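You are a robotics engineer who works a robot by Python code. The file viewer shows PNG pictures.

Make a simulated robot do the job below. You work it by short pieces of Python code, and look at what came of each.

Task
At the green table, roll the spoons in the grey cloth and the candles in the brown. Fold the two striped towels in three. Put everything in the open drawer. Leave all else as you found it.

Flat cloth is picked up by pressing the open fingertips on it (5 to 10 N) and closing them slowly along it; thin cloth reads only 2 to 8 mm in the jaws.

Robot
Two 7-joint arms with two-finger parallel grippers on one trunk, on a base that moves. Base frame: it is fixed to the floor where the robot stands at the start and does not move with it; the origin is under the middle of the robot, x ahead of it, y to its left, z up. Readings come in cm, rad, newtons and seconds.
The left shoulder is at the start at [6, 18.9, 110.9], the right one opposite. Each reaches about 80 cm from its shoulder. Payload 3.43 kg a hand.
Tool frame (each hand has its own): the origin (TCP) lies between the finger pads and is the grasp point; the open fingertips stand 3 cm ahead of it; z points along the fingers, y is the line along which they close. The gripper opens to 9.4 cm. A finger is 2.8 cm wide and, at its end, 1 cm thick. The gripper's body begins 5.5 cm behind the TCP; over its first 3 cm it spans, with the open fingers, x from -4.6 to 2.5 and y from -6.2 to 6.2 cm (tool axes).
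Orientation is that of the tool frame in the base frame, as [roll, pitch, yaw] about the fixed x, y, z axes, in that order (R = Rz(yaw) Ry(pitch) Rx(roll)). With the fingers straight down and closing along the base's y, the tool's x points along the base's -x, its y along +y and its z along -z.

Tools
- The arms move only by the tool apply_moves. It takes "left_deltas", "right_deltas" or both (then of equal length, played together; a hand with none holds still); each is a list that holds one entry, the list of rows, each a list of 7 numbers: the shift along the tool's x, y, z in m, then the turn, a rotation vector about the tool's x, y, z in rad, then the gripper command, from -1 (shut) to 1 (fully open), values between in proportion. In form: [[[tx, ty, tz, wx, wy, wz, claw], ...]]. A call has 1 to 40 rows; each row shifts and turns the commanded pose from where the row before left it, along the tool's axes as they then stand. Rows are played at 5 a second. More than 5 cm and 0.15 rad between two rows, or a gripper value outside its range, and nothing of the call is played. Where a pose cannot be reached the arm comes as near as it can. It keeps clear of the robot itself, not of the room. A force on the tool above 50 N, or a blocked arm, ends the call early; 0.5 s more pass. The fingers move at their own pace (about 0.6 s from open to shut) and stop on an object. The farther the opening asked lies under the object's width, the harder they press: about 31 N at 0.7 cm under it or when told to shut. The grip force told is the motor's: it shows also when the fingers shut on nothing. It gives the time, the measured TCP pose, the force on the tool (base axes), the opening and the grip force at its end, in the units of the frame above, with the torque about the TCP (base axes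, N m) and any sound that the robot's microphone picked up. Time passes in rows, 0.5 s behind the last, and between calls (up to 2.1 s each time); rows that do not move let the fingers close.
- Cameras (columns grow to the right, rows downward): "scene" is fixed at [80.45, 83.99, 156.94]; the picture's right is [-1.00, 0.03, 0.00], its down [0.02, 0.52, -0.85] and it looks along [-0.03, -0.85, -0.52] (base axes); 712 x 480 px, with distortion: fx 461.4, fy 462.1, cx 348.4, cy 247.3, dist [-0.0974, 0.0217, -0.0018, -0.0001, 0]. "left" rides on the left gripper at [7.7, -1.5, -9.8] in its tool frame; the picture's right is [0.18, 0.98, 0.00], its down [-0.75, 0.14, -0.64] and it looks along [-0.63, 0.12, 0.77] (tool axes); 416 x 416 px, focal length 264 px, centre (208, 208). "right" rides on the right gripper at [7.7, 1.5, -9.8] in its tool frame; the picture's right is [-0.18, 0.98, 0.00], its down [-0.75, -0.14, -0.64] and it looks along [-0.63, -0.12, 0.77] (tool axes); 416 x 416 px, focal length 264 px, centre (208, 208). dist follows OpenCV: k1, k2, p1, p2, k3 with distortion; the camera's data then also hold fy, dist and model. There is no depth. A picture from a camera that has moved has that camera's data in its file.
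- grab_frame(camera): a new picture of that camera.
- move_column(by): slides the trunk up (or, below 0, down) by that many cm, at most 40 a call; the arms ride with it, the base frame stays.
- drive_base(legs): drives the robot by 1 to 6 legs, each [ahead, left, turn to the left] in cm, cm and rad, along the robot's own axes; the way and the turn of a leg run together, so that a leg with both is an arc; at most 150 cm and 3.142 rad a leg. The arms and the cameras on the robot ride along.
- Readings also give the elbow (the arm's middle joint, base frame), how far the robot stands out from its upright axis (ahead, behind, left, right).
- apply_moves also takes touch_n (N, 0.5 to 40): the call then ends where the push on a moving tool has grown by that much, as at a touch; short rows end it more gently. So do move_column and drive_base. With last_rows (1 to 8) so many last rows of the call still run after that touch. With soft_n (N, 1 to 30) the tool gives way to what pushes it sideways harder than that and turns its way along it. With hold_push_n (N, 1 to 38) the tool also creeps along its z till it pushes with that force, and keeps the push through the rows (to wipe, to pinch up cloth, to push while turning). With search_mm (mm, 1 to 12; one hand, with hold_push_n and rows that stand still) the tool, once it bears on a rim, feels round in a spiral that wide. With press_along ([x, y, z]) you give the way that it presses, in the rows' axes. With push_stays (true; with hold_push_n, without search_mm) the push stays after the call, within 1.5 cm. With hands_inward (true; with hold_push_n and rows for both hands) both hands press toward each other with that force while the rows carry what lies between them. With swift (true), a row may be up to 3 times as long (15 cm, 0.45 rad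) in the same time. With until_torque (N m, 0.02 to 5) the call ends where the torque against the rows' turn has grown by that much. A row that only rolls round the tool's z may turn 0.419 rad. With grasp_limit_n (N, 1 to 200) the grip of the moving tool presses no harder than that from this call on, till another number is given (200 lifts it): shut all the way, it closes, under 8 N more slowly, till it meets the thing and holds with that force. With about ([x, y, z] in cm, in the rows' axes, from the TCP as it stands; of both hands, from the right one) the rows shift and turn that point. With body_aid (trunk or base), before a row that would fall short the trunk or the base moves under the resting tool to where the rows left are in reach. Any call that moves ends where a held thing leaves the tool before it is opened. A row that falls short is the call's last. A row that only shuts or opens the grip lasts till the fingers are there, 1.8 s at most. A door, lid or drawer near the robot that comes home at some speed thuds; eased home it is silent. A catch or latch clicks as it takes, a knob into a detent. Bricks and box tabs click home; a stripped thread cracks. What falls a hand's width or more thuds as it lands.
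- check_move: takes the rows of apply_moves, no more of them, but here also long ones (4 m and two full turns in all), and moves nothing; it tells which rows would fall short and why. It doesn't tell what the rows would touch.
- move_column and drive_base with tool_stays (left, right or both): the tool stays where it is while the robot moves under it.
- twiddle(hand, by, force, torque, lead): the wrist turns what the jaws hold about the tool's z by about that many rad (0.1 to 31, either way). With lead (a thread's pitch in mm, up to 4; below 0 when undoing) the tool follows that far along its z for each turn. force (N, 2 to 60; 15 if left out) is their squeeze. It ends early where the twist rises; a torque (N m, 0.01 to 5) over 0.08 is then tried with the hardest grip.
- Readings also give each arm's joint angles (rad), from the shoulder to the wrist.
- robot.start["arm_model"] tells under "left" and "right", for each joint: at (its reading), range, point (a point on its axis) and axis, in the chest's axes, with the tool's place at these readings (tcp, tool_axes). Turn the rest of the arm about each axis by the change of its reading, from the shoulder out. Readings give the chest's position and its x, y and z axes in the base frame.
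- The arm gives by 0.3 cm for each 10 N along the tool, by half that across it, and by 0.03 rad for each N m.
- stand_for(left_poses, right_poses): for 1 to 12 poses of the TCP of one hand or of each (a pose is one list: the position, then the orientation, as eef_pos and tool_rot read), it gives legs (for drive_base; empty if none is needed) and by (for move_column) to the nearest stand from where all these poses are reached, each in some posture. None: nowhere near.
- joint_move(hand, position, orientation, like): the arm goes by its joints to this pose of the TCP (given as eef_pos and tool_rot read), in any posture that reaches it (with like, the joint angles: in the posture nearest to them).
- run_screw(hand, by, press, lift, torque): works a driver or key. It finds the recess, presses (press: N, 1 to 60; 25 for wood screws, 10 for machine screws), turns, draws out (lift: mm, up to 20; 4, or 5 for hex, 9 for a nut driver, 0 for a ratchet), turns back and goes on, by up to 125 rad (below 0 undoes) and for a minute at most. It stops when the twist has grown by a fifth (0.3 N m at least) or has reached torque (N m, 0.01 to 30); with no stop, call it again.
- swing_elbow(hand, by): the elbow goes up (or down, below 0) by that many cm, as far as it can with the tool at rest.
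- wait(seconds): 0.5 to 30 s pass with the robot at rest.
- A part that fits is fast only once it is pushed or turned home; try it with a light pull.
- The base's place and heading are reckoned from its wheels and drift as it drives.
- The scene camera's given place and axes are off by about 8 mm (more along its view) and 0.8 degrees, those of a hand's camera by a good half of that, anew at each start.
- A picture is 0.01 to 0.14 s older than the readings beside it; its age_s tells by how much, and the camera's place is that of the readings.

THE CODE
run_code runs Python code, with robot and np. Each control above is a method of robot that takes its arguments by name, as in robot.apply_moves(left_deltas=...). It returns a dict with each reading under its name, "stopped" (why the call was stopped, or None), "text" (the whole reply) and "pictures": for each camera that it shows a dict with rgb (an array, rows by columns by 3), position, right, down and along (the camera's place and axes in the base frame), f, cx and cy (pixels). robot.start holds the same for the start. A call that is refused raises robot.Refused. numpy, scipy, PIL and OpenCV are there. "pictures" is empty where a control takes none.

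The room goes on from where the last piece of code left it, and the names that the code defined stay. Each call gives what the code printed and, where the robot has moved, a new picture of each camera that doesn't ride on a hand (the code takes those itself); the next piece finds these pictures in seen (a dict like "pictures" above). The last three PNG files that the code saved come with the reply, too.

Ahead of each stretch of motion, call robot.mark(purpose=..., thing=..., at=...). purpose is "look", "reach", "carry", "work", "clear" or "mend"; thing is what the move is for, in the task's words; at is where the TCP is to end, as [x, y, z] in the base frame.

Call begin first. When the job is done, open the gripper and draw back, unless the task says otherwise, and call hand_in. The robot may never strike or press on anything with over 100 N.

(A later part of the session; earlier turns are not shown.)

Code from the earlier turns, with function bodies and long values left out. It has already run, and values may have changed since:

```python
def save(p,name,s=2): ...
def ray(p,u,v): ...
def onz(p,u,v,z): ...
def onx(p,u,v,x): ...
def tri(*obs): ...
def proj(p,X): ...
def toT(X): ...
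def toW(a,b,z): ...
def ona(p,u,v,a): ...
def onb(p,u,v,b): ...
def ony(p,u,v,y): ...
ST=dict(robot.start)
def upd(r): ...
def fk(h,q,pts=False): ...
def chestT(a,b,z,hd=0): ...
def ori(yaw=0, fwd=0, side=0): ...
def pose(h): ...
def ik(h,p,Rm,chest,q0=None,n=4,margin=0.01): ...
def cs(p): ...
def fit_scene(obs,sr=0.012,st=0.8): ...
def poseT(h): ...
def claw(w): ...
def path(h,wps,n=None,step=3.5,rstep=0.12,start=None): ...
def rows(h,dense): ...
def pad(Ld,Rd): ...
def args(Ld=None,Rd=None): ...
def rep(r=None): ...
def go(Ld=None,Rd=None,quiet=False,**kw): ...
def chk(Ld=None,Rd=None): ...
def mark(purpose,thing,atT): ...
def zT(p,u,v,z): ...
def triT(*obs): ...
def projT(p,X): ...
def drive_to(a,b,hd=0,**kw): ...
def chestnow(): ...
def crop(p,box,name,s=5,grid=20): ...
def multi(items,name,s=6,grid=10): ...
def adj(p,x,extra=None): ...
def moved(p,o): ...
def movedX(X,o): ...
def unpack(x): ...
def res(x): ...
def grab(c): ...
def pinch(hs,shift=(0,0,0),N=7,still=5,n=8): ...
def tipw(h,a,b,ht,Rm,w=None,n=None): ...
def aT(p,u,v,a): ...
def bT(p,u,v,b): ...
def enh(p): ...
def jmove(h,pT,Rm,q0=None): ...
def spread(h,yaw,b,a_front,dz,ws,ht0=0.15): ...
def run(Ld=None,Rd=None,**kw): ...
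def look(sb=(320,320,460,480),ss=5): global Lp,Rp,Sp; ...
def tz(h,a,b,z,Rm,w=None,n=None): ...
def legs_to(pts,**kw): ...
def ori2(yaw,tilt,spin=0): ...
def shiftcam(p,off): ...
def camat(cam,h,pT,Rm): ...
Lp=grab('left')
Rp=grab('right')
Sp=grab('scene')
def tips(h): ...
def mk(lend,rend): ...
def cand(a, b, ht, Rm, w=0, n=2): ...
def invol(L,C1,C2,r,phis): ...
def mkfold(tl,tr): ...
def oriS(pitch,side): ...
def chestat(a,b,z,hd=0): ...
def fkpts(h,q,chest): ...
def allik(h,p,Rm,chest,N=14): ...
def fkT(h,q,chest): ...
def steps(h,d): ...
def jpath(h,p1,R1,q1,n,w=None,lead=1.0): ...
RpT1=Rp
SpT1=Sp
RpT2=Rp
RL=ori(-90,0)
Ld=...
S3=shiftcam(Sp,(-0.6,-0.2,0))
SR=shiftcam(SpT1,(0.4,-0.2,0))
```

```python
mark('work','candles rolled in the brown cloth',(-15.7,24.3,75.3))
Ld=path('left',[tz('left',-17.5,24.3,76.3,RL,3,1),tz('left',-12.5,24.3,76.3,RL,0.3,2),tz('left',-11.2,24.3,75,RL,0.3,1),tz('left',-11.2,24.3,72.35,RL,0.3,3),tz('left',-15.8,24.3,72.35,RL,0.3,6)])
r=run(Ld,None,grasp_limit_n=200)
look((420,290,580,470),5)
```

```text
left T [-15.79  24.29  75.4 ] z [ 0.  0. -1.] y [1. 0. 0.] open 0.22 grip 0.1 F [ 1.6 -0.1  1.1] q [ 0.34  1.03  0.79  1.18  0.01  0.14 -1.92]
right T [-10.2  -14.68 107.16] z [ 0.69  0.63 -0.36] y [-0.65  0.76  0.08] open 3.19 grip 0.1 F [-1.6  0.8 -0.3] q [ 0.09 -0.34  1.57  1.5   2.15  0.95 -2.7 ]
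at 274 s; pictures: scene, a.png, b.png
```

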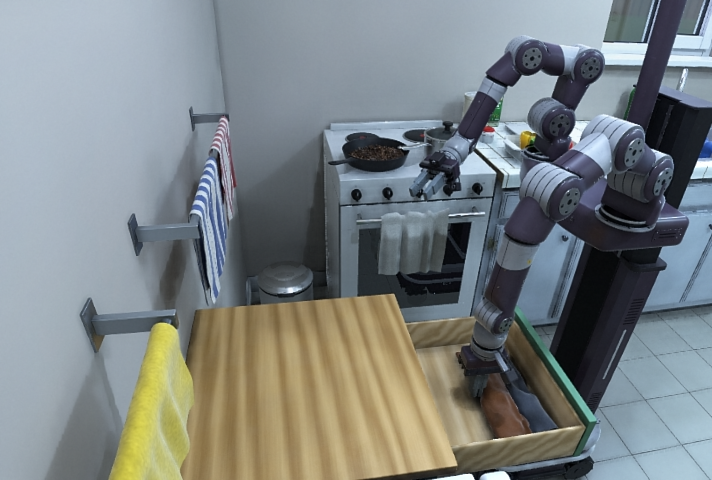

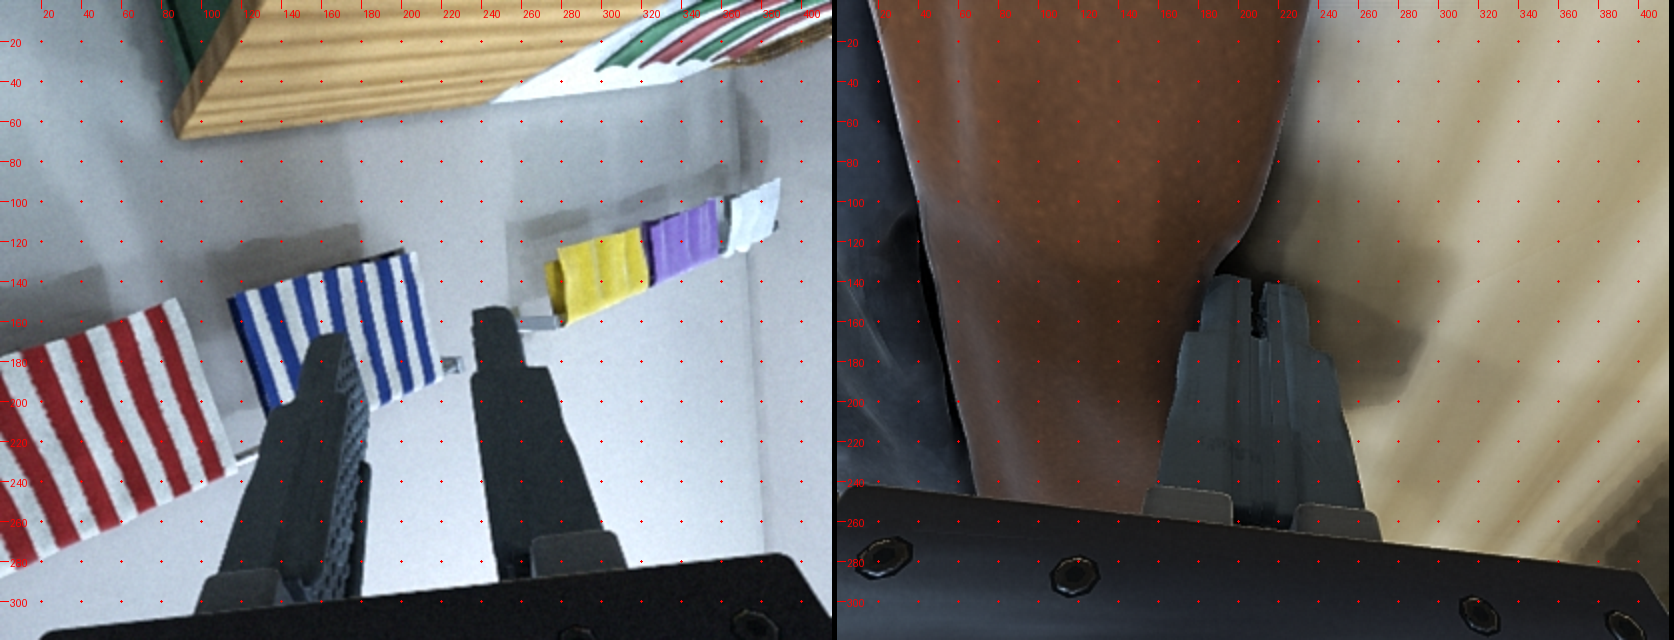

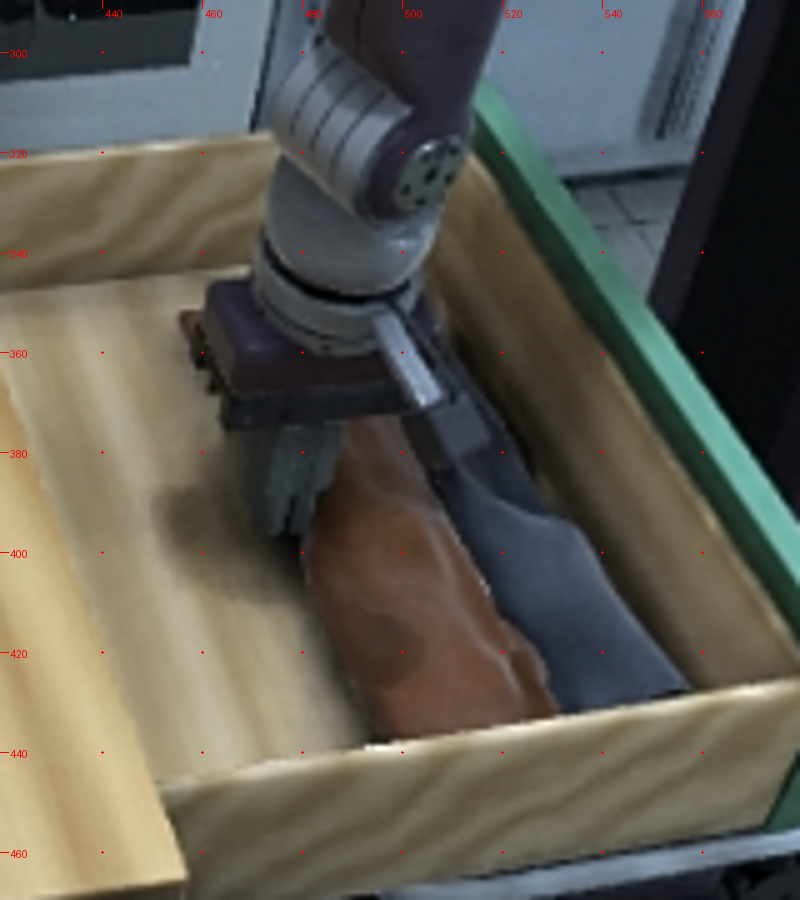

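```python
def track(h,wps,ch,q0,verbose=True):
    q=np.array(q0,float);prev=None;out=[]
    for (a,b,z,pit,sd) in wps:
        n=1 if prev is None else 5
        for i in range(1,n+1):
            v=np.array([a,b,z,pit,sd],float) if prev is None else prev+(np.array([a,b,z,pit,sd])-prev)*i/n
            Rm=oriS(v[3],v[4]);q,e=ik(h,v[:3]-3*Rm[:,2],Rm,ch,q,1)
        prev=np.array([a,b,z,pit,sd],float);P=fkpts(h,q,ch)
        if verbose: print('  ',(a,b,z,pit,sd),q,e,'elb',P[3].round(0),'wr',P[5].round(0))
        out.append((q,e))
    return out
for cz in (121.5,):
  ch=chestat(-25.6,-6.3,cz)
  for h,b,sd,q0 in [('left',21.7,-50,[0.55,1.3,0.2,0.9,-1.46,-1.46,0.8]),('right',0.7,50,[-0.21,1.15,0.17,1.39,-0.71,-1.24,0.27])]:
    print(cz,h)
    track(h,[(28,b-np.sign(sd)*6,105,90,sd),(39.5,b,104.7,90,sd),(26,b+1,112,55,sd),(15,b+3,128,35,sd),(26,b+3,127,35,sd),(13,b+3,112,15,sd),(26,b+3,99,5,sd),(14.5,b+3,87.5,0,sd)],ch,q0)
```

```text
121.5 left
   (28, np.float64(27.7), 105, 90, -50) [ 0.79  1.1   0.38  1.16 -1.65 -1.62  0.51] 0.01 elb [  2.  34. 127.] wr [ 13.  45. 105.]
   (39.5, 21.7, 104.7, 90, -50) [ 0.55  1.32  0.22  0.89 -1.46 -1.47  0.72] 0.0 elb [  7.  29. 123.] wr [ 24.  40. 104.]
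   (26, 22.7, 112, 55, -50) [ 0.7   0.65  0.33  1.52 -1.88 -1.33  1.15] 0.01 elb [ -1.  28. 140.] wr [ 14.  41. 121.]
   (15, 24.7, 128, 35, -50) [ 0.86  0.3   0.12  1.63 -2.25 -1.63  1.78] 0.01 elb [-10.  23. 150.] wr [  6.  43. 140.]
   (26, 24.7, 127, 35, -50) [ 0.68  0.6   0.04  1.28 -2.17 -1.58  1.98] 0.01 elb [ -3.  26. 145.] wr [ 17.  43. 139.]
   (13, 24.7, 112, 15, -50) [ 0.81  0.51  0.25  1.65 -2.42 -1.4   1.83] 0.0 elb [ -5.  28. 145.] wr [  9.  43. 127.]
   (26, 24.7, 99, 5, -50) [ 0.6   1.18  0.1   1.   -2.41 -1.45  2.18] 0.01 elb [  6.  30. 129.] wr [ 25.  43. 114.]
   (14.5, 24.7, 87.5, 0, -50) [ 0.72  1.18  0.3   1.21 -2.48 -1.2   1.93] 0.0 elb [  3.  33. 126.] wr [ 15.  43. 103.]
121.5 right
   (28, np.float64(-5.3), 105, 90, 50) [-0.06  0.92  0.39  1.82 -0.81 -1.56  0.01] 0.02 elb [  9. -24. 132.] wr [ 13. -23. 105.]
   (39.5, 0.7, 104.7, 90, 50) [-0.18  1.17  0.18  1.39 -0.74 -1.26  0.27] 0.01 elb [ 11. -20. 128.] wr [ 24. -17. 104.]
   (26, 1.7, 112, 55, 50) [-0.26  0.55  0.19  2.04 -0.86 -0.93  0.79] 0.0 elb [  1. -20. 144.] wr [ 13. -16. 120.]
   (15, 3.7, 128, 35, 50) [-0.4   0.1  -0.14  2.24 -1.67 -0.6   2.08] 0.01 elb [-16. -24. 153.] wr [  6. -14. 140.]
   (26, 3.7, 127, 35, 50) [-0.29  0.42 -0.17  1.87 -1.8  -0.7   2.18] 0.02 elb [ -7. -21. 151.] wr [ 17. -14. 139.]
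   (13, 3.7, 112, 15, 50) [-0.36  0.38  0.06  2.24 -1.41 -0.73  1.83] 0.0 elb [ -5. -20. 149.] wr [  9. -14. 127.]
   (26, 3.7, 99, 5, 50) [-0.24  1.03 -0.02  1.6  -1.74 -0.84  2.18] 0.01 elb [  8. -18. 135.] wr [ 25. -14. 114.]
   (14.5, 3.7, 87.5, 0, 50) [-0.31  1.11  0.2   1.75 -1.32 -0.85  1.67] 0.01 elb [  9. -16. 129.] wr [ 15. -14. 103.]
at 274 s; pictures: none, as the robot has not moved
```

```python
mark('clear','candles rolled in the brown cloth',(-9,25,100))
Ld=path('left',[tz('left',-14.6,24.3,73.2,RL,0.3,1),tz('left',-13.5,24.3,77,RL,1,1),tz('left',-9,25,97,RL,3,5)])
r=run(Ld,None)
look((420,290,580,470),5)
def jsim(h,q1,n=8):
    q0=np.array(ST[h+'_joint angles']);ch=chestnow()
    for s in np.linspace(0,1,n+1):
        p,Rm=fkT(h,q0+(np.array(q1)-q0)*s,ch);print('  ',(p+3*Rm[:,2]).round(0),'cam',(p+Rm@[8.5,0,-10]).round(0))
da=chestnow()[0][0]+25.6;db=chestnow()[0][1]+6.3
RgL=oriS(90,-50);RgR=oriS(90,50)
pL=np.array([29+da,29+db,104.8])-3*RgL[:,2];pR=np.array([30+da,-7+db,104.5])-3*RgR[:,2]
qL,e=ik('left',pL,RgL,chestnow(),[0.79,1.1,0.38,1.16,-1.65,-1.62,0.51],1);print(qL,e);jsim('left',qL)
qR,e=ik('right',pR,RgR,chestnow(),[-0.06,0.92,0.39,1.82,-0.81,-1.56,0.01],1);print(qR,e);jsim('right',qR)
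```

```text
left T [ -9.1   25.01 100.03] z [-0.  0. -1.] y [ 1. -0. -0.] open 3.02 grip 0.0 F [0.3 0.1 0.1] q [ 0.3   0.48  0.58  1.42 -0.    0.65 -1.87]
right T [-10.2  -14.7  107.15] z [ 0.69  0.63 -0.36] y [-0.65  0.76  0.08] open 3.19 grip 0.1 F [-1.5  0.7 -0.1] q [ 0.09 -0.34  1.57  1.5   2.15  0.95 -2.7 ]
[ 0.79  1.15  0.33  1.08 -1.65 -1.62  0.57] 0.01
   [-9. 25. 97.] cam [ -9.  33. 110.]
   [-3. 32. 97.] cam [ -8.  38. 110.]
   [ 2. 37. 97.] cam [ -7.  41. 109.]
   [ 7. 39. 99.] cam [ -6.  44. 107.]
   [ 10.  39. 101.] cam [ -4.  45. 105.]
   [ 11.  37. 102.] cam [ -3.  45. 103.]
   [  9.  34. 104.] cam [ -3.  44. 100.]
   [  5.  31. 104.] cam [-5. 41. 98.]
   [ -0.  29. 105.] cam [-9. 39. 97.]
[ 0.    0.95  0.36  1.76 -0.87 -1.53  0.05] 0.01
   [ -8. -13. 106.] cam [-20. -23. 103.]
   [-13. -14.  98.] cam [-24. -25. 101.]
   [-15. -20.  93.] cam [-25. -28. 101.]
   [-14. -27.  91.] cam [-24. -32. 101.]
   [ -8. -31.  92.] cam [-20. -34. 101.]
   [ -1. -30.  94.] cam [-15. -34. 100.]
   [  4. -24.  98.] cam [-10. -31.  98.]
   [  5. -15. 101.] cam [ -7. -25.  97.]
   [  0.  -7. 105.] cam [ -8. -17.  96.]
at 276 s; pictures: scene, a.png, b.png
```

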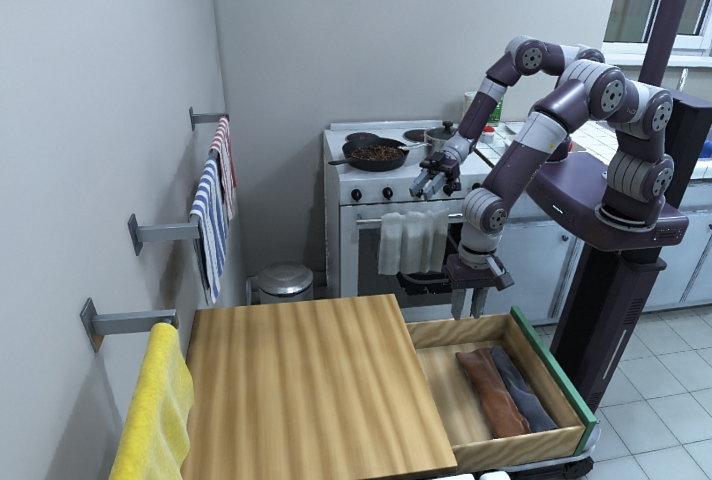

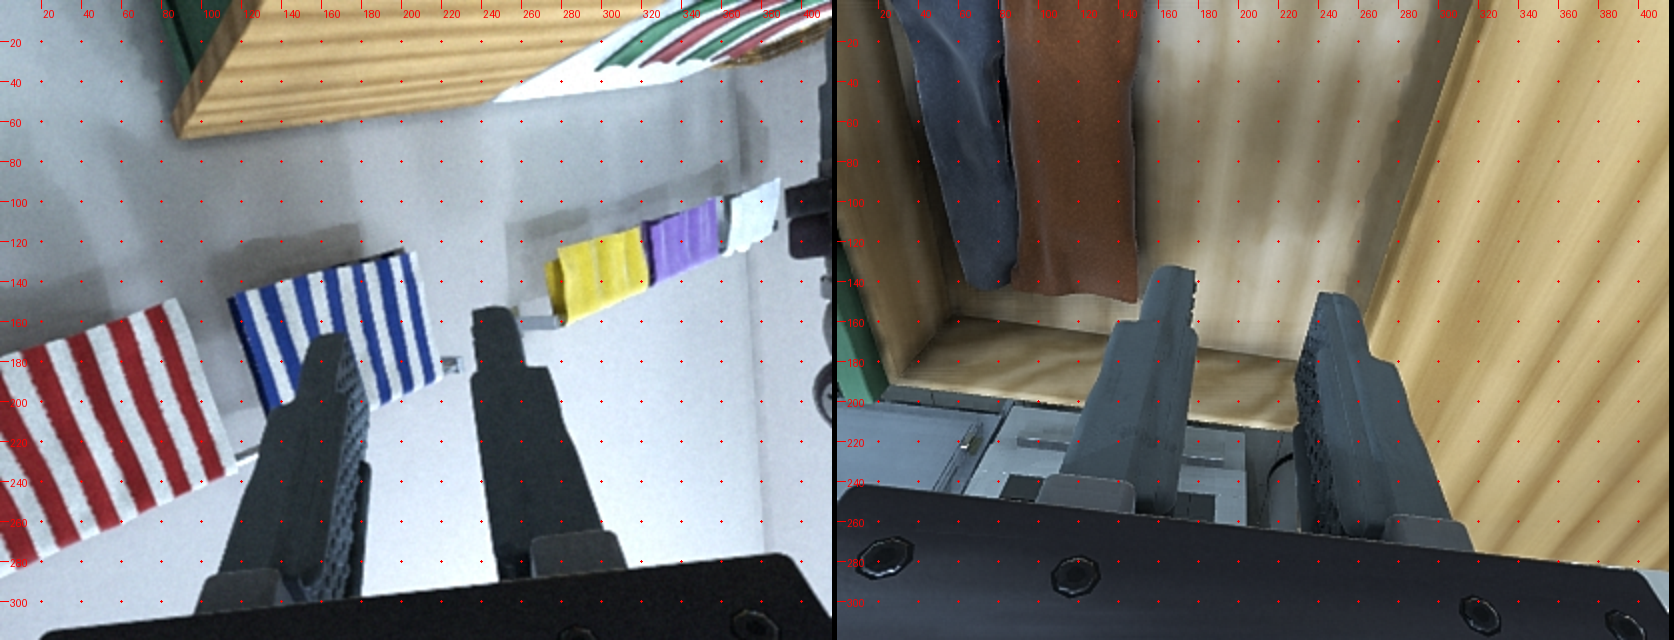

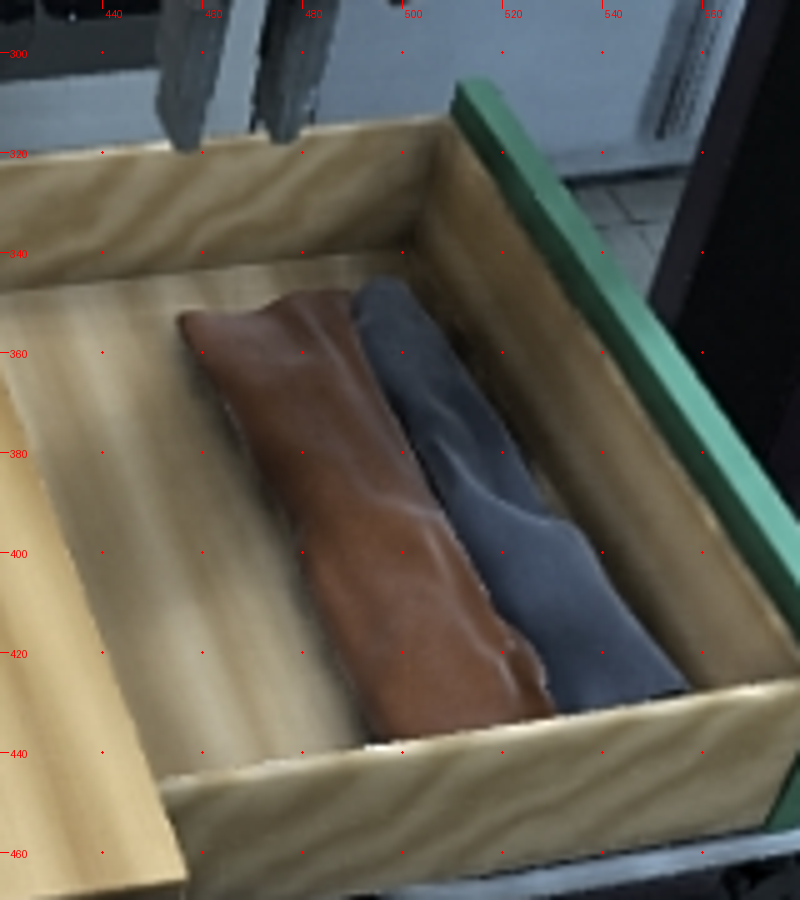

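```python
mark('reach','blue striped towel',pL)
jmove('left',pL,RgL,qL)
mark('reach','blue striped towel',pR)
try: jmove('right',pR,RgR,qR)
except robot.Refused as e: print('refused',e)
```

```text
ik [ 0.79  1.15  0.33  1.08 -1.65 -1.62  0.57] 0.0
solution.py:74: UserWarning: Gimbal lock detected. Setting third angle to zero since it is not possible to uniquely determine all angles.
left T [ -2.46  30.98 104.76] z [ 0.64 -0.77  0.  ] y [ 0.77  0.64 -0.  ] open 3.02 grip 0.0 F [0.6 0.5 0.1] q [ 0.79  1.17  0.26  1.14 -1.66 -1.62  0.56]
right T [-10.18 -14.61 107.16] z [ 0.69  0.63 -0.36] y [-0.65  0.76  0.08] open 3.19 grip 0.0 F [-1.6  0.8 -0.3] q [ 0.09 -0.34  1.57  1.5   2.15  0.95 -2.7 ]
ik [ 0.01  0.95  0.36  1.76 -0.87 -1.53  0.05] 0.01
left T [ -2.46  30.95 104.77] z [ 0.64 -0.77  0.  ] y [ 0.77  0.64 -0.  ] open 3.02 grip 0.0 F [0.2 0.5 0.3] q [ 0.79  1.16  0.31  1.11 -1.65 -1.62  0.56]
right T [ -1.44  -9.75 104.53] z [ 0.65  0.76 -0.  ] y [-0.76  0.64 -0.  ] open 3.19 grip 0.0 F [-1.9  0.6 -0.2] q [ 0.01  0.36  1.55  0.78 -0.92 -1.29  0.35]
at 284 s; pictures: scene
```

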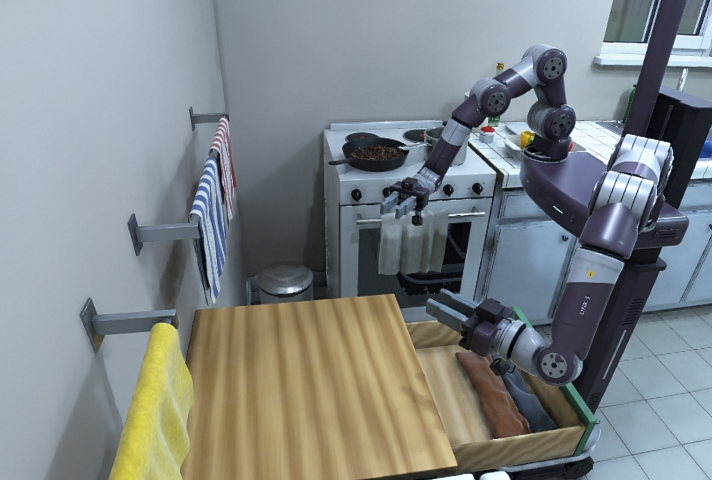

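```python
Lp0=grab('left');Rp0=grab('right')
mark('reach','blue striped towel',(27,31,104.8))
drive_to(-26.3,-6.3,0)
rep()
look((170,100,330,360),4)
multi([(Rp,(0,0,416,416),2),(Lp,(0,0,416,416),2)],'a.png',3,20)
```

```text
leg [29.2   0.29 -0.01]
base T [-26.3  -6.2   0. ] -0.3 None
left T [ 27.02  30.88 104.77] z [ 0.63 -0.77  0.  ] y [ 0.77  0.63 -0.  ] open 3.02 grip 0.0 F [-0.1  0.2  0.2] q [ 0.79  1.15  0.31  1.11 -1.65 -1.62  0.56]
right T [ 27.62  -9.81 104.49] z [ 0.65  0.76 -0.  ] y [-0.76  0.65 -0.  ] open 3.19 grip 0.1 F [-2.   0.8  0.2] q [ 0.01  0.36  1.55  0.78 -0.92 -1.29  0.35]
at 286 s; pictures: scene, b.png, a.png
```

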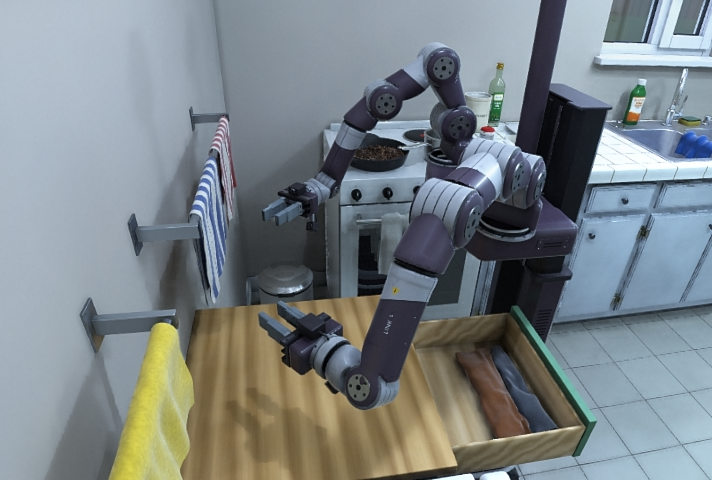

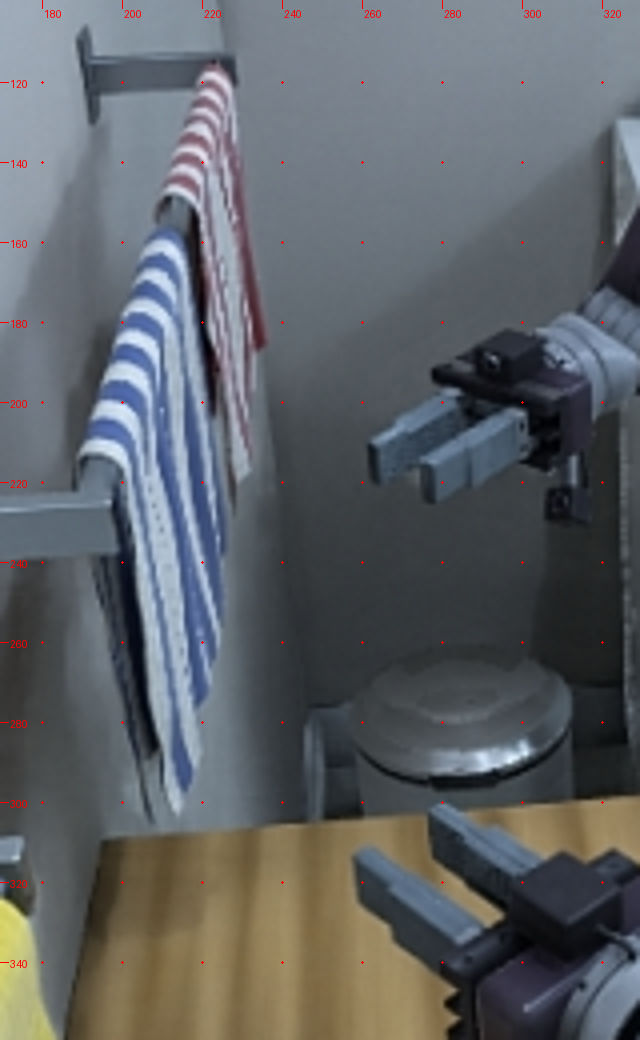

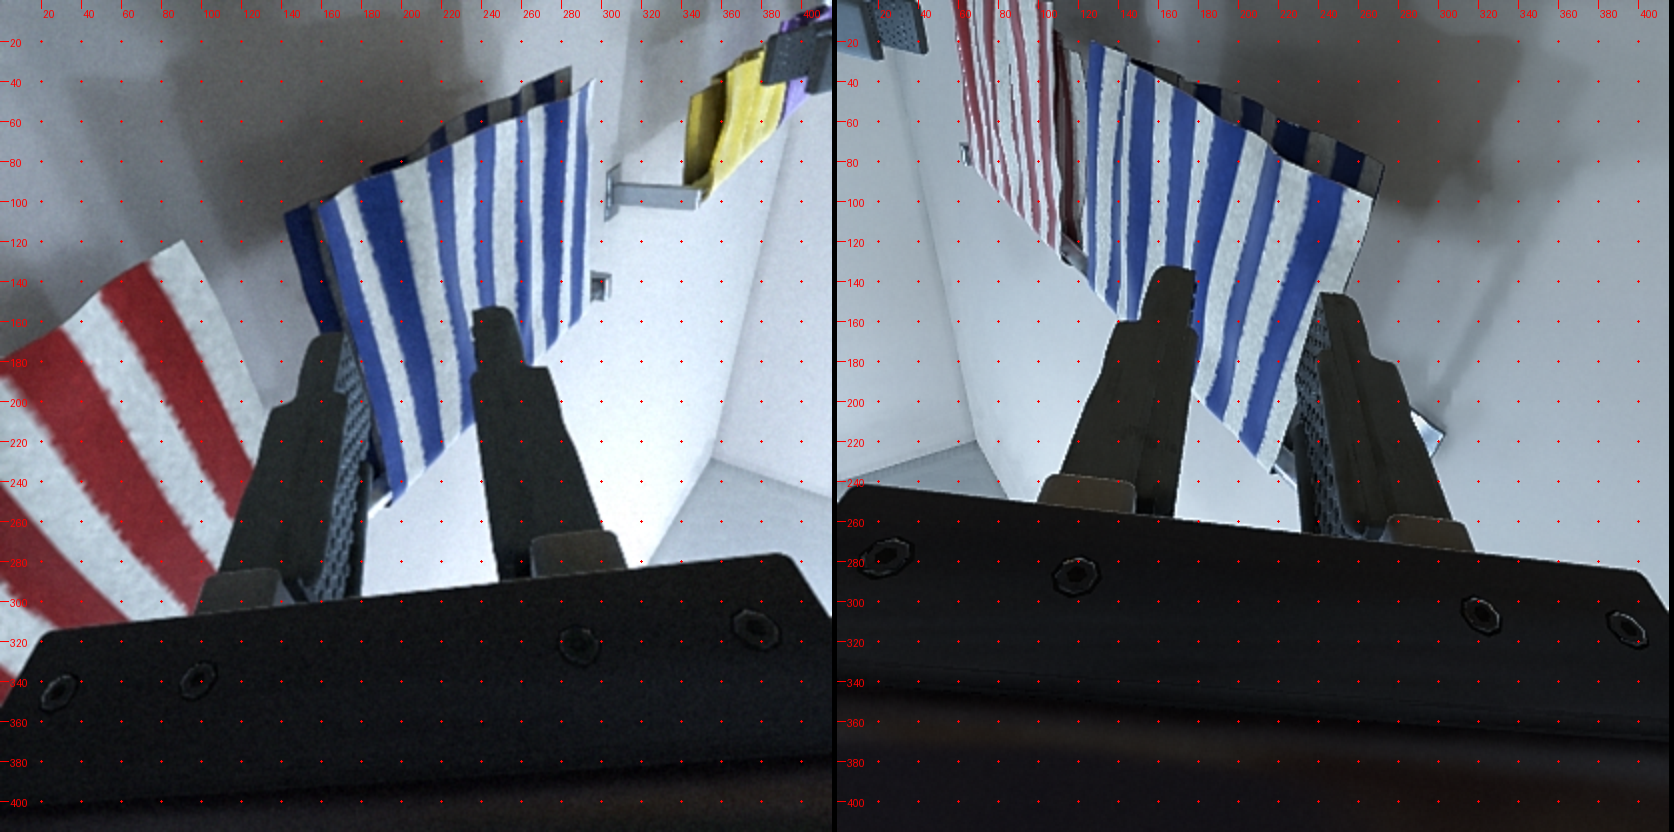

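```python
multi([(Rp,(130,80,190,130),8),(Rp,(260,20,320,70),8),(Rp,(370,0,416,60),7)],'a.png',8,10)
multi([(Lp,(240,60,300,120),8),(Lp,(95,0,155,60),8),(Lp,(0,0,60,50),7)],'b.png',8,10)
crop(Sp,(250,190,300,345),'c.png',7,10)
Rp1,Lp1,Sp1=Rp,Lp,Sp
```

```text
at 286 s; pictures: a.png, b.png, c.png
```

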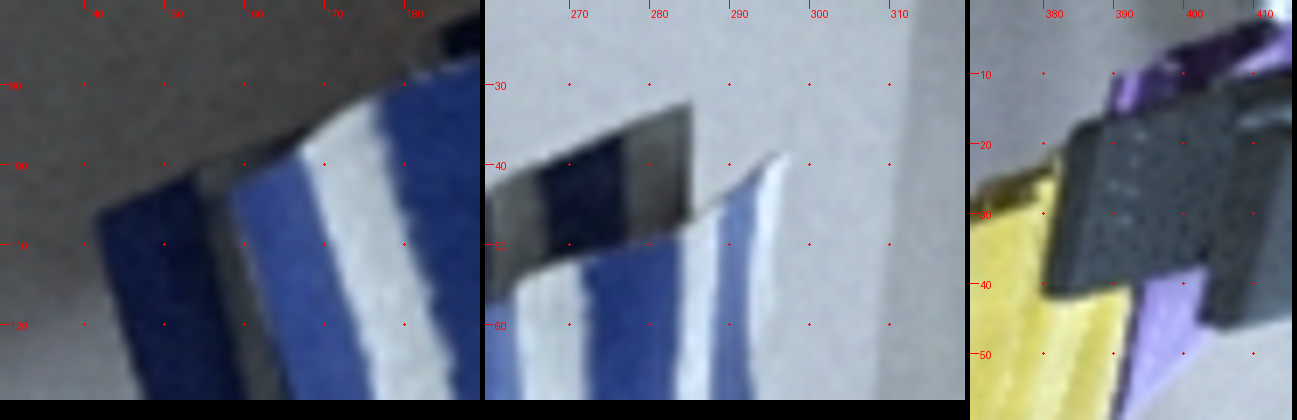

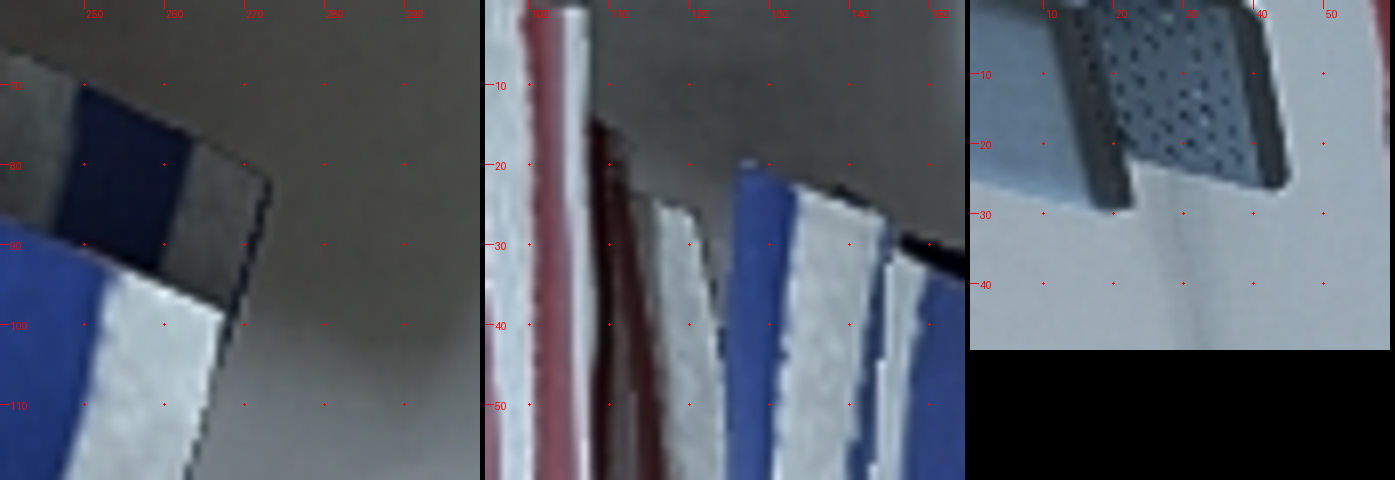

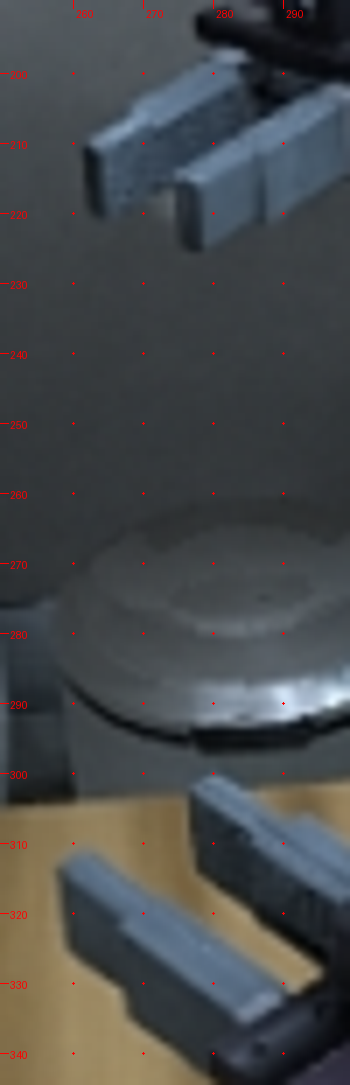

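```python
def tp(h,x,y,z):
    p,Rm=poseT(h);return p+Rm@np.array([x,y,z],float)
print('L rear outer mid',projT(Sp1,tp('left',0,2.5,3)),'obs (258.5,319.7)','front inner mid',projT(Sp1,tp('left',0,-1.5,3)),'obs (277.2,308)')
print('R rear mid',projT(Sp1,tp('right',0,-2.1,3)),'obs (263.2,215.3)','front mid',projT(Sp1,tp('right',0,2.1,3)),'obs (276.3,220)')
print('R in Lcam rear top',projT(Lp1,tp('right',-1.2,-2.1,3)),'obs (43,26.5)',' front top',projT(Lp1,tp('right',-1.2,2.1,3)),'obs (20,29.5)')
print('L in Rcam rear top',projT(Rp1,tp('left',-1.2,2,3)),'obs (382,42)',' front top',projT(Rp1,tp('left',-1.2,-2,3)),'obs (404.5,46.5)')
print('FL',triT((Rp1,297,38),(Lp1,267.5,98.7)),'BL',triT((Rp1,285.3,32),(Lp1,273.5,81.5)))
print('FR',triT((Rp1,157.7,103),(Lp1,125.8,19)))
for off in [(-0.6,-0.2,0),(0,0,0)]:
    S=shiftcam(Sp1,off)
    print(off,'FL',triT((Lp1,267.5,98.7),(S,213.5,303.5)),'BL',triT((Lp1,273.5,81.5),(S,207.7,305.5)),'FR',triT((Rp1,157.7,103),(S,226,238)))
print('BR',triT((Rp1,141,106.3),(RpT1,177.5,132)),'FR',triT((Rp1,157.7,103),(RpT1,187,126.5)))
print('BR by z',[zT(Rp1,141,106.3,z) for z in (102.5,103,103.5)],'FR by z',[zT(Rp1,157.7,103,z) for z in (102.5,103,103.5)])
```

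```text
L rear outer mid [260.9983155  317.64549762] obs (258.5,319.7) front inner mid [278.92832604 307.294003  ] obs (277.2,308)
R rear mid [265.6684348  215.21460118] obs (263.2,215.3) front mid [278.69119725 219.8308032 ] obs (276.3,220)
R in Lcam rear top [44.31813488 23.79818794] obs (43,26.5)  front top [21.93850049 26.39325482] obs (20,29.5)
L in Rcam rear top [384.24018163  44.62474888] obs (382,42)  front top [406.87193128  48.35376865] obs (404.5,46.5)
FL (array([ 39.67,  23.56, 103.69]), [0.38, 0.38]) BL (array([ 40.97,  22.67, 102.67]), [0.32, 0.32])
FR (array([ 39.49,  -2.08, 103.  ]), [0.16, 0.16])
(-0.6, -0.2, 0) FL (array([ 39.2 ,  23.87, 103.88]), [0.07, 0.07]) BL (array([ 40.53,  23.  , 102.83]), [0.09, 0.09]) FR (array([ 39.67,  -1.96, 102.83]), [0.07, 0.07])
(0, 0, 0) FL (array([ 39.71,  23.75, 103.86]), [0.31, 0.31]) BL (array([ 41.06,  22.86, 102.8 ]), [0.31, 0.31]) FR (array([ 40.23,  -1.54, 102.99]), [0.1, 0.1])
BR (array([ 41.45,  -2.43, 103.09]), [0.12, 0.12]) FR (array([ 39.3 ,  -2.11, 102.76]), [0.13, 0.13])
BR by z [array([ 39.53,  -3.77, 102.5 ]), array([ 41.14,  -2.76, 103.  ]), array([ 42.74,  -1.75, 103.5 ])] FR by z [array([ 38.49,  -2.84, 102.5 ]), array([ 40.01,  -1.75, 103.  ]), array([ 41.53,  -0.66, 103.5 ])]
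at 286 s; pictures: none, as the robot has not moved
```

```python
for nm,r,l in [('FL0',(297,38),(267.5,98.7)),('FL1',(293.7,40.7),(253,92.5)),('FL2',(288.5,46),(237.5,86.5)),('FL3',(284,48.3),(221,79)),('BL0',(285.3,32),(273.5,81.5)),('BL1',(276.7,35.8),(263.5,76.5)),('BL2',(266.5,40.3),(249.3,69.7)),('FR0',(157.7,103),(125.8,19)),('FR1',(167.5,98),(133.2,22.3)),('FR2',(176.5,91),(144,26.5))]:
    print(nm,triT((Rp1,*r),(Lp1,*l)))
```

```text
FL0 (array([ 39.67,  23.56, 103.69]), [0.38, 0.38])
FL1 (array([ 39.39,  22.08, 103.7 ]), [0.37, 0.37])
FL2 (array([ 39.22,  20.29, 103.86]), [0.3, 0.3])
FL3 (array([ 38.83,  18.43, 103.76]), [0.34, 0.34])
BL0 (array([ 40.97,  22.67, 102.67]), [0.32, 0.32])
BL1 (array([ 41.4 ,  21.13, 102.77]), [0.31, 0.31])
BL2 (array([ 41.69,  19.03, 102.82]), [0.3, 0.3])
FR0 (array([ 39.49,  -2.08, 103.  ]), [0.16, 0.16])
FR1 (array([ 39.83,  -0.68, 103.08]), [0.15, 0.15])
FR2 (array([ 40.44,   1.05, 103.12]), [0.19, 0.19])
at 286 s; pictures: none, as the robot has not moved
```

```python
def rear(h,a,b,z,Rm,w,n=None):
    y=Rm[:,1]*np.sign(Rm[0,1]);c=np.array([a,b,z])-y*w/2
    return tz(h,c[0],c[1],c[2],Rm,w,n)
RgL=oriS(90,-65);RgR=oriS(90,46)
Ld=path('left',[rear('left',38.5,26.5,105.2,RgL,2.6,5),rear('left',39.8,24.8,105.2,RgL,2.6,3)])
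Rd=path('right',[rear('right',38.8,-4.6,104.3,RgR,2.8,5),rear('right',40.15,-3.1,104.3,RgR,2.8,3)])
mark('reach','blue striped towel',Ld[-1][0])
run(Ld,Rd,grasp_limit_n=200)
look((180,200,280,340),6)
```

```text
NOT RUN: left hand would fall short: row 5 (row 5: the arm is stretched; short by 1.3 cm and 0.035 rad; the last pose is in reach with the trunk moved by -10.0 cm; with body_aid the robot looks for a place from which the rows are in reach)
at 286 s; pictures: scene, a.png, b.png
```

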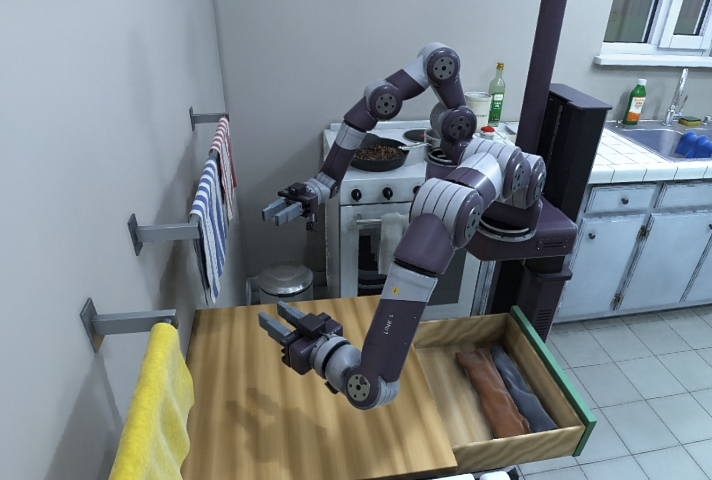

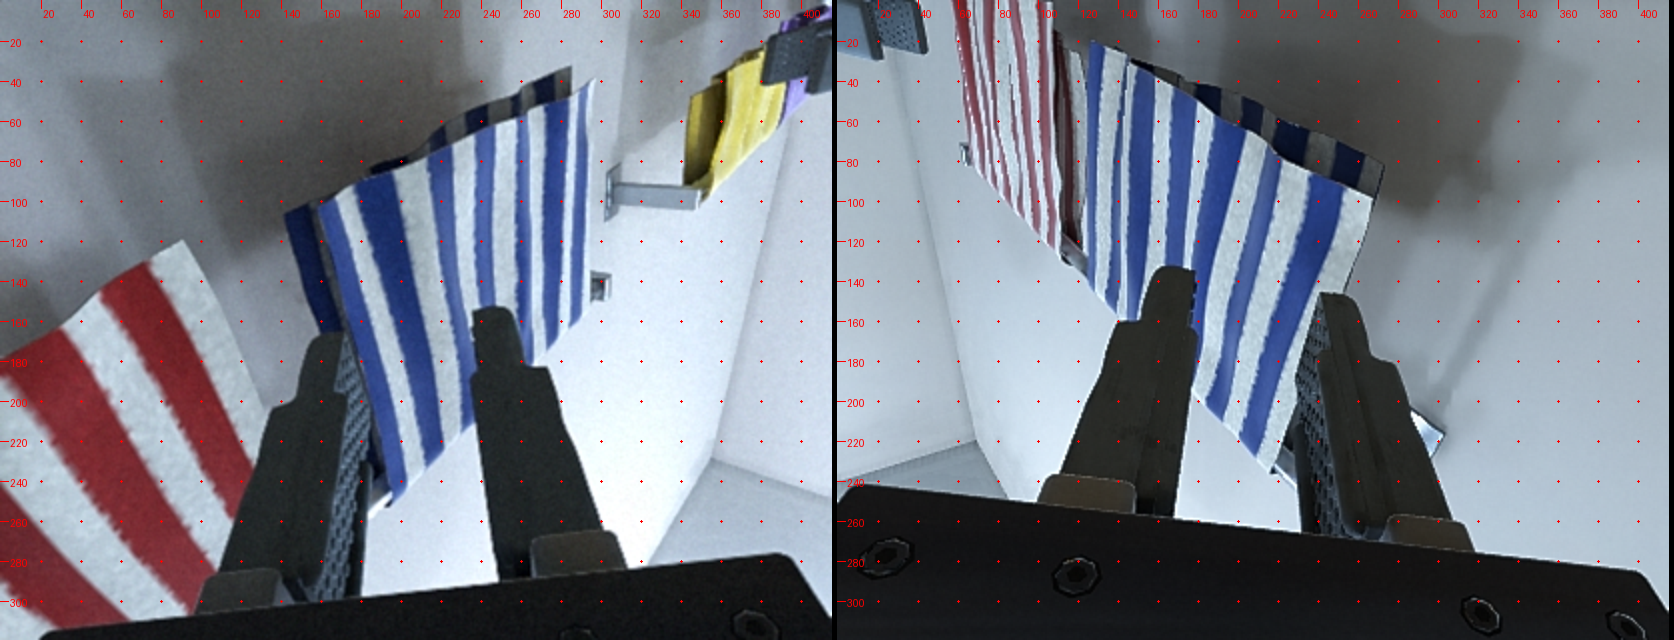

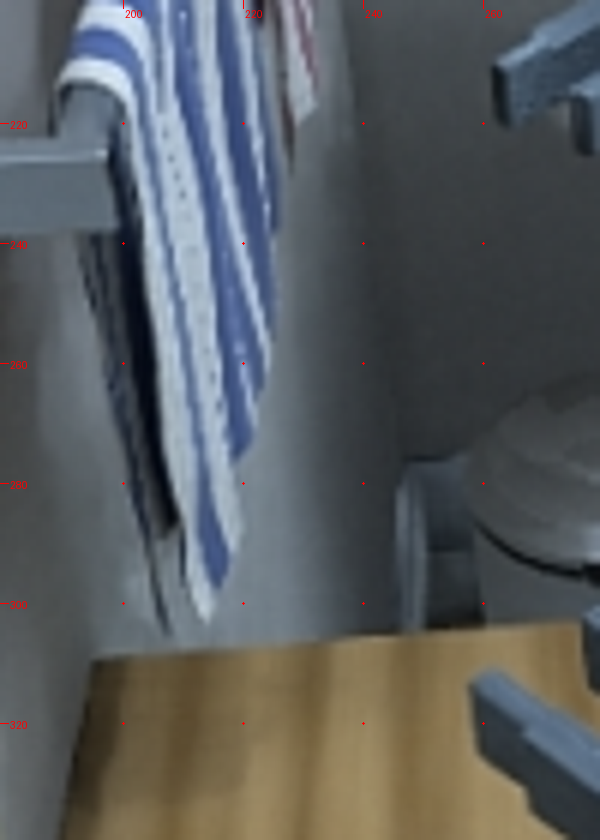

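```python
for ps,pit in [(62,82),(60,85),(58,86),(56,90)]:
    RgL=oriS(pit,-ps)
    Ld=path('left',[rear('left',37.5,26.0,105.2,RgL,2.6,5),rear('left',39.8,24.8,105.2,RgL,2.6,3)])
    t=robot.check_move(**args(Ld,Rd))['text'];print(ps,pit,t[:50],ik('left',Ld[-1][0],RgL,chestnow(),ST['left_joint angles'],1))
```

```text
62 82 every row is in reach (array([ 0.6 ,  1.81, -0.22,  0.34, -1.67, -1.65,  1.32]), 0.07)
60 85 every row is in reach (array([ 0.6 ,  1.62, -0.05,  0.53, -1.65, -1.61,  1.11]), 0.02)
58 86 every row is in reach (array([ 0.6 ,  1.53,  0.02,  0.63, -1.62, -1.58,  1.02]), 0.01)
56 90 every row is in reach (array([ 0.6 ,  1.5 ,  0.06,  0.68, -1.57, -1.57,  0.9 ]), 0.01)
at 286 s; pictures: scene
```

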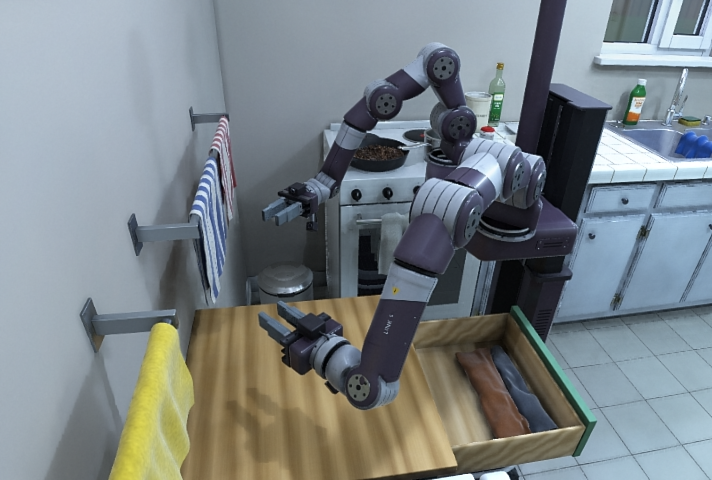

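```python
RgL=oriS(88,-58)
Ld=path('left',[rear('left',37.8,26.0,105.2,RgL,2.6,5),rear('left',39.8,24.8,105.2,RgL,2.6,3)])
mark('reach','blue striped towel',Ld[-1][0])
run(Ld,Rd,grasp_limit_n=200)
look((180,200,280,340),6)
```

```text
left T [ 37.13  26.67 105.29] z [ 0.53 -0.85 -0.02] y [ 0.85  0.53 -0.03] open 2.72 grip 0.1 F [-0.2  0.4 -0.1] q [ 0.6   1.52  0.03  0.64 -1.61 -1.59  0.97]
right T [ 37.12  -4.3  104.28] z [ 0.69  0.72 -0.  ] y [-0.72  0.69 -0.  ] open 2.88 grip 0.0 F [-1.8  0.7  0. ] q [-0.14  0.74  1.18  0.59 -0.77 -1.09  0.42]
at 289 s; pictures: scene, a.png, b.png
```

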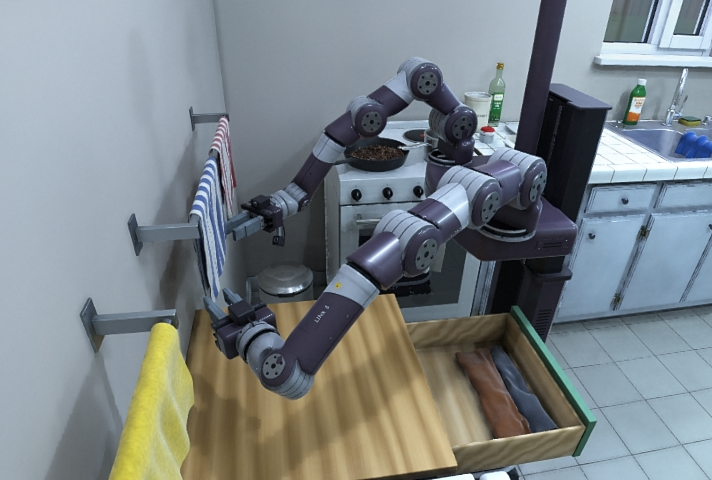

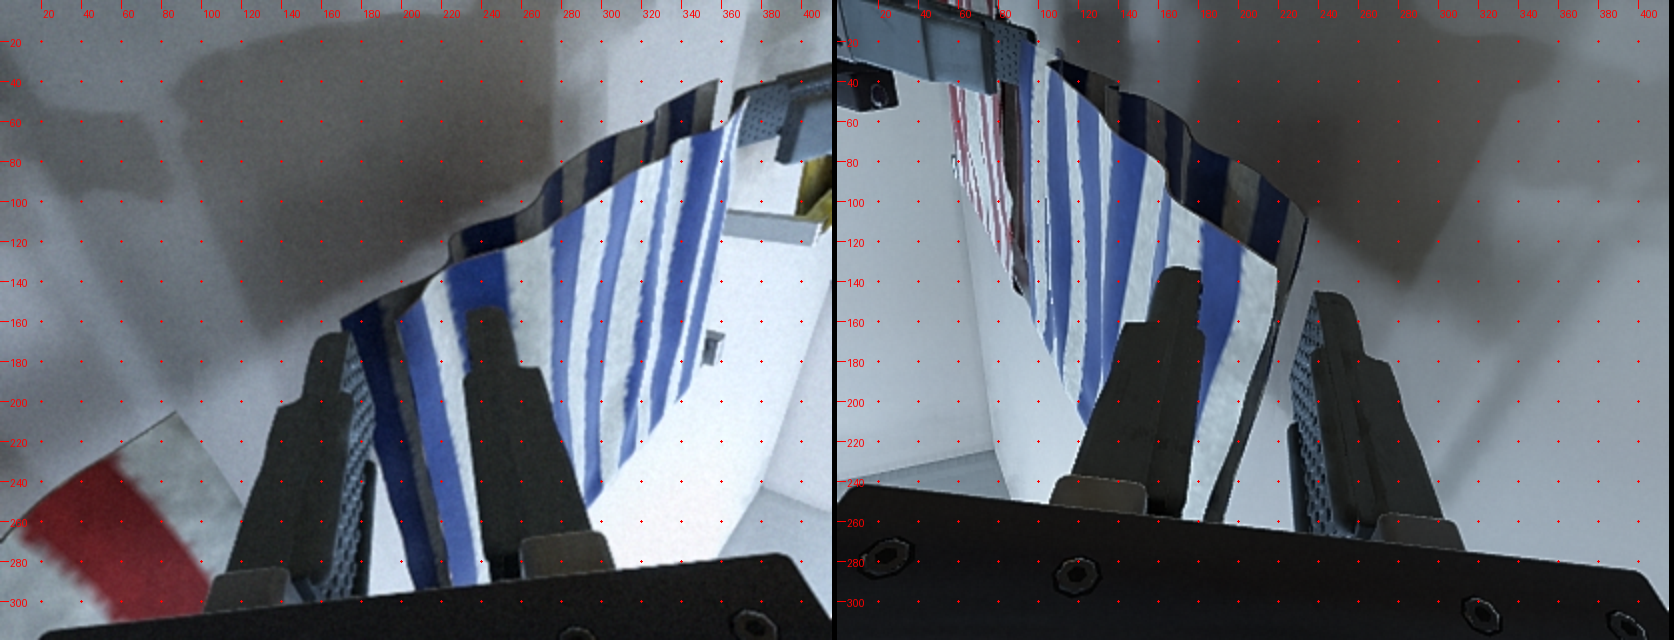

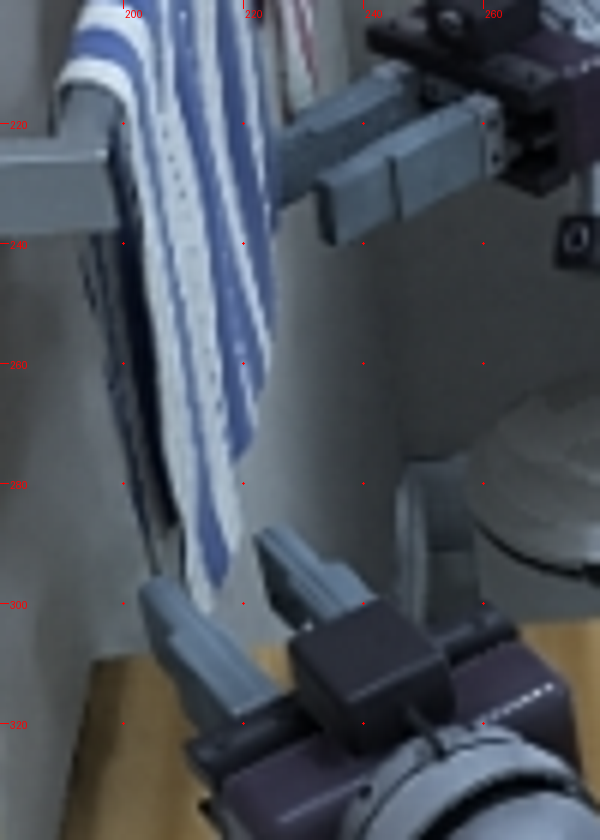

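```python
S=shiftcam(Sp,(-0.45,-0.2,0))
print('FL',triT((Lp,219,134.5),(Lp1,267.5,98.7)),triT((Lp,219,134.5),(S,213.5,303.5)),zT(Lp,219,134.5,103.87))
print('BL',triT((Lp,234.5,108.5),(Lp1,273.5,81.5)),triT((Lp,234.5,108.5),(S,207.7,305.5)))
print('FR',triT((Rp,199,156),(Rp1,157.7,103)),triT((Rp,199,156),(S,226,238)),triT((Rp,199,156),(Lp,93,20)))
print('BR',triT((Rp,169.5,159),(Rp1,141,106.3)))
for h,c in (('left',Lp),('right',Rp)):
    w=ST[h+'_opening'];s=1 if h=='left' else -1
    print(h,'rear inner tip',tp(h,0,s*w/2,3).round(2),'proj low corner',projT(c,tp(h,1.2,s*w/2,3)).round(1),projT(c,tp(h,1.2,-s*w/2,3)).round(1))
multi([(Rp,(150,130,260,200),7),(Lp,(170,95,270,180),7)],'a.png',8,10)
multi([(Rp,(340,25,416,90),7),(Lp,(60,0,130,60),8)],'b.png',8,10)
```

```text
FL (array([ 39.44,  23.64, 104.01]), [0.0, 0.0]) (array([ 39.33,  23.88, 103.86]), [0.08, 0.08]) [ 39.23  23.88 103.87]
BL (array([ 40.89,  22.66, 102.99]), [0.0, 0.0]) (array([ 40.66,  23.02, 102.82]), [0.08, 0.08])
FR (array([ 39.53,  -2.07, 102.84]), [0.02, 0.02]) (array([ 39.77,  -1.81, 102.92]), [0.08, 0.08]) (array([ 39.65,  -1.88, 103.1 ]), [0.14, 0.14])
BR (array([ 41.02,  -2.89, 102.95]), [0.04, 0.04])
left rear inner tip [ 39.87  24.85 105.19] proj low corner [237.9 144.8] [185.8 135.8]
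right rear inner tip [ 40.23  -3.14 104.28] proj low corner [176.3 166.4] [229.9 157.8]
at 289 s; pictures: a.png, b.png
```

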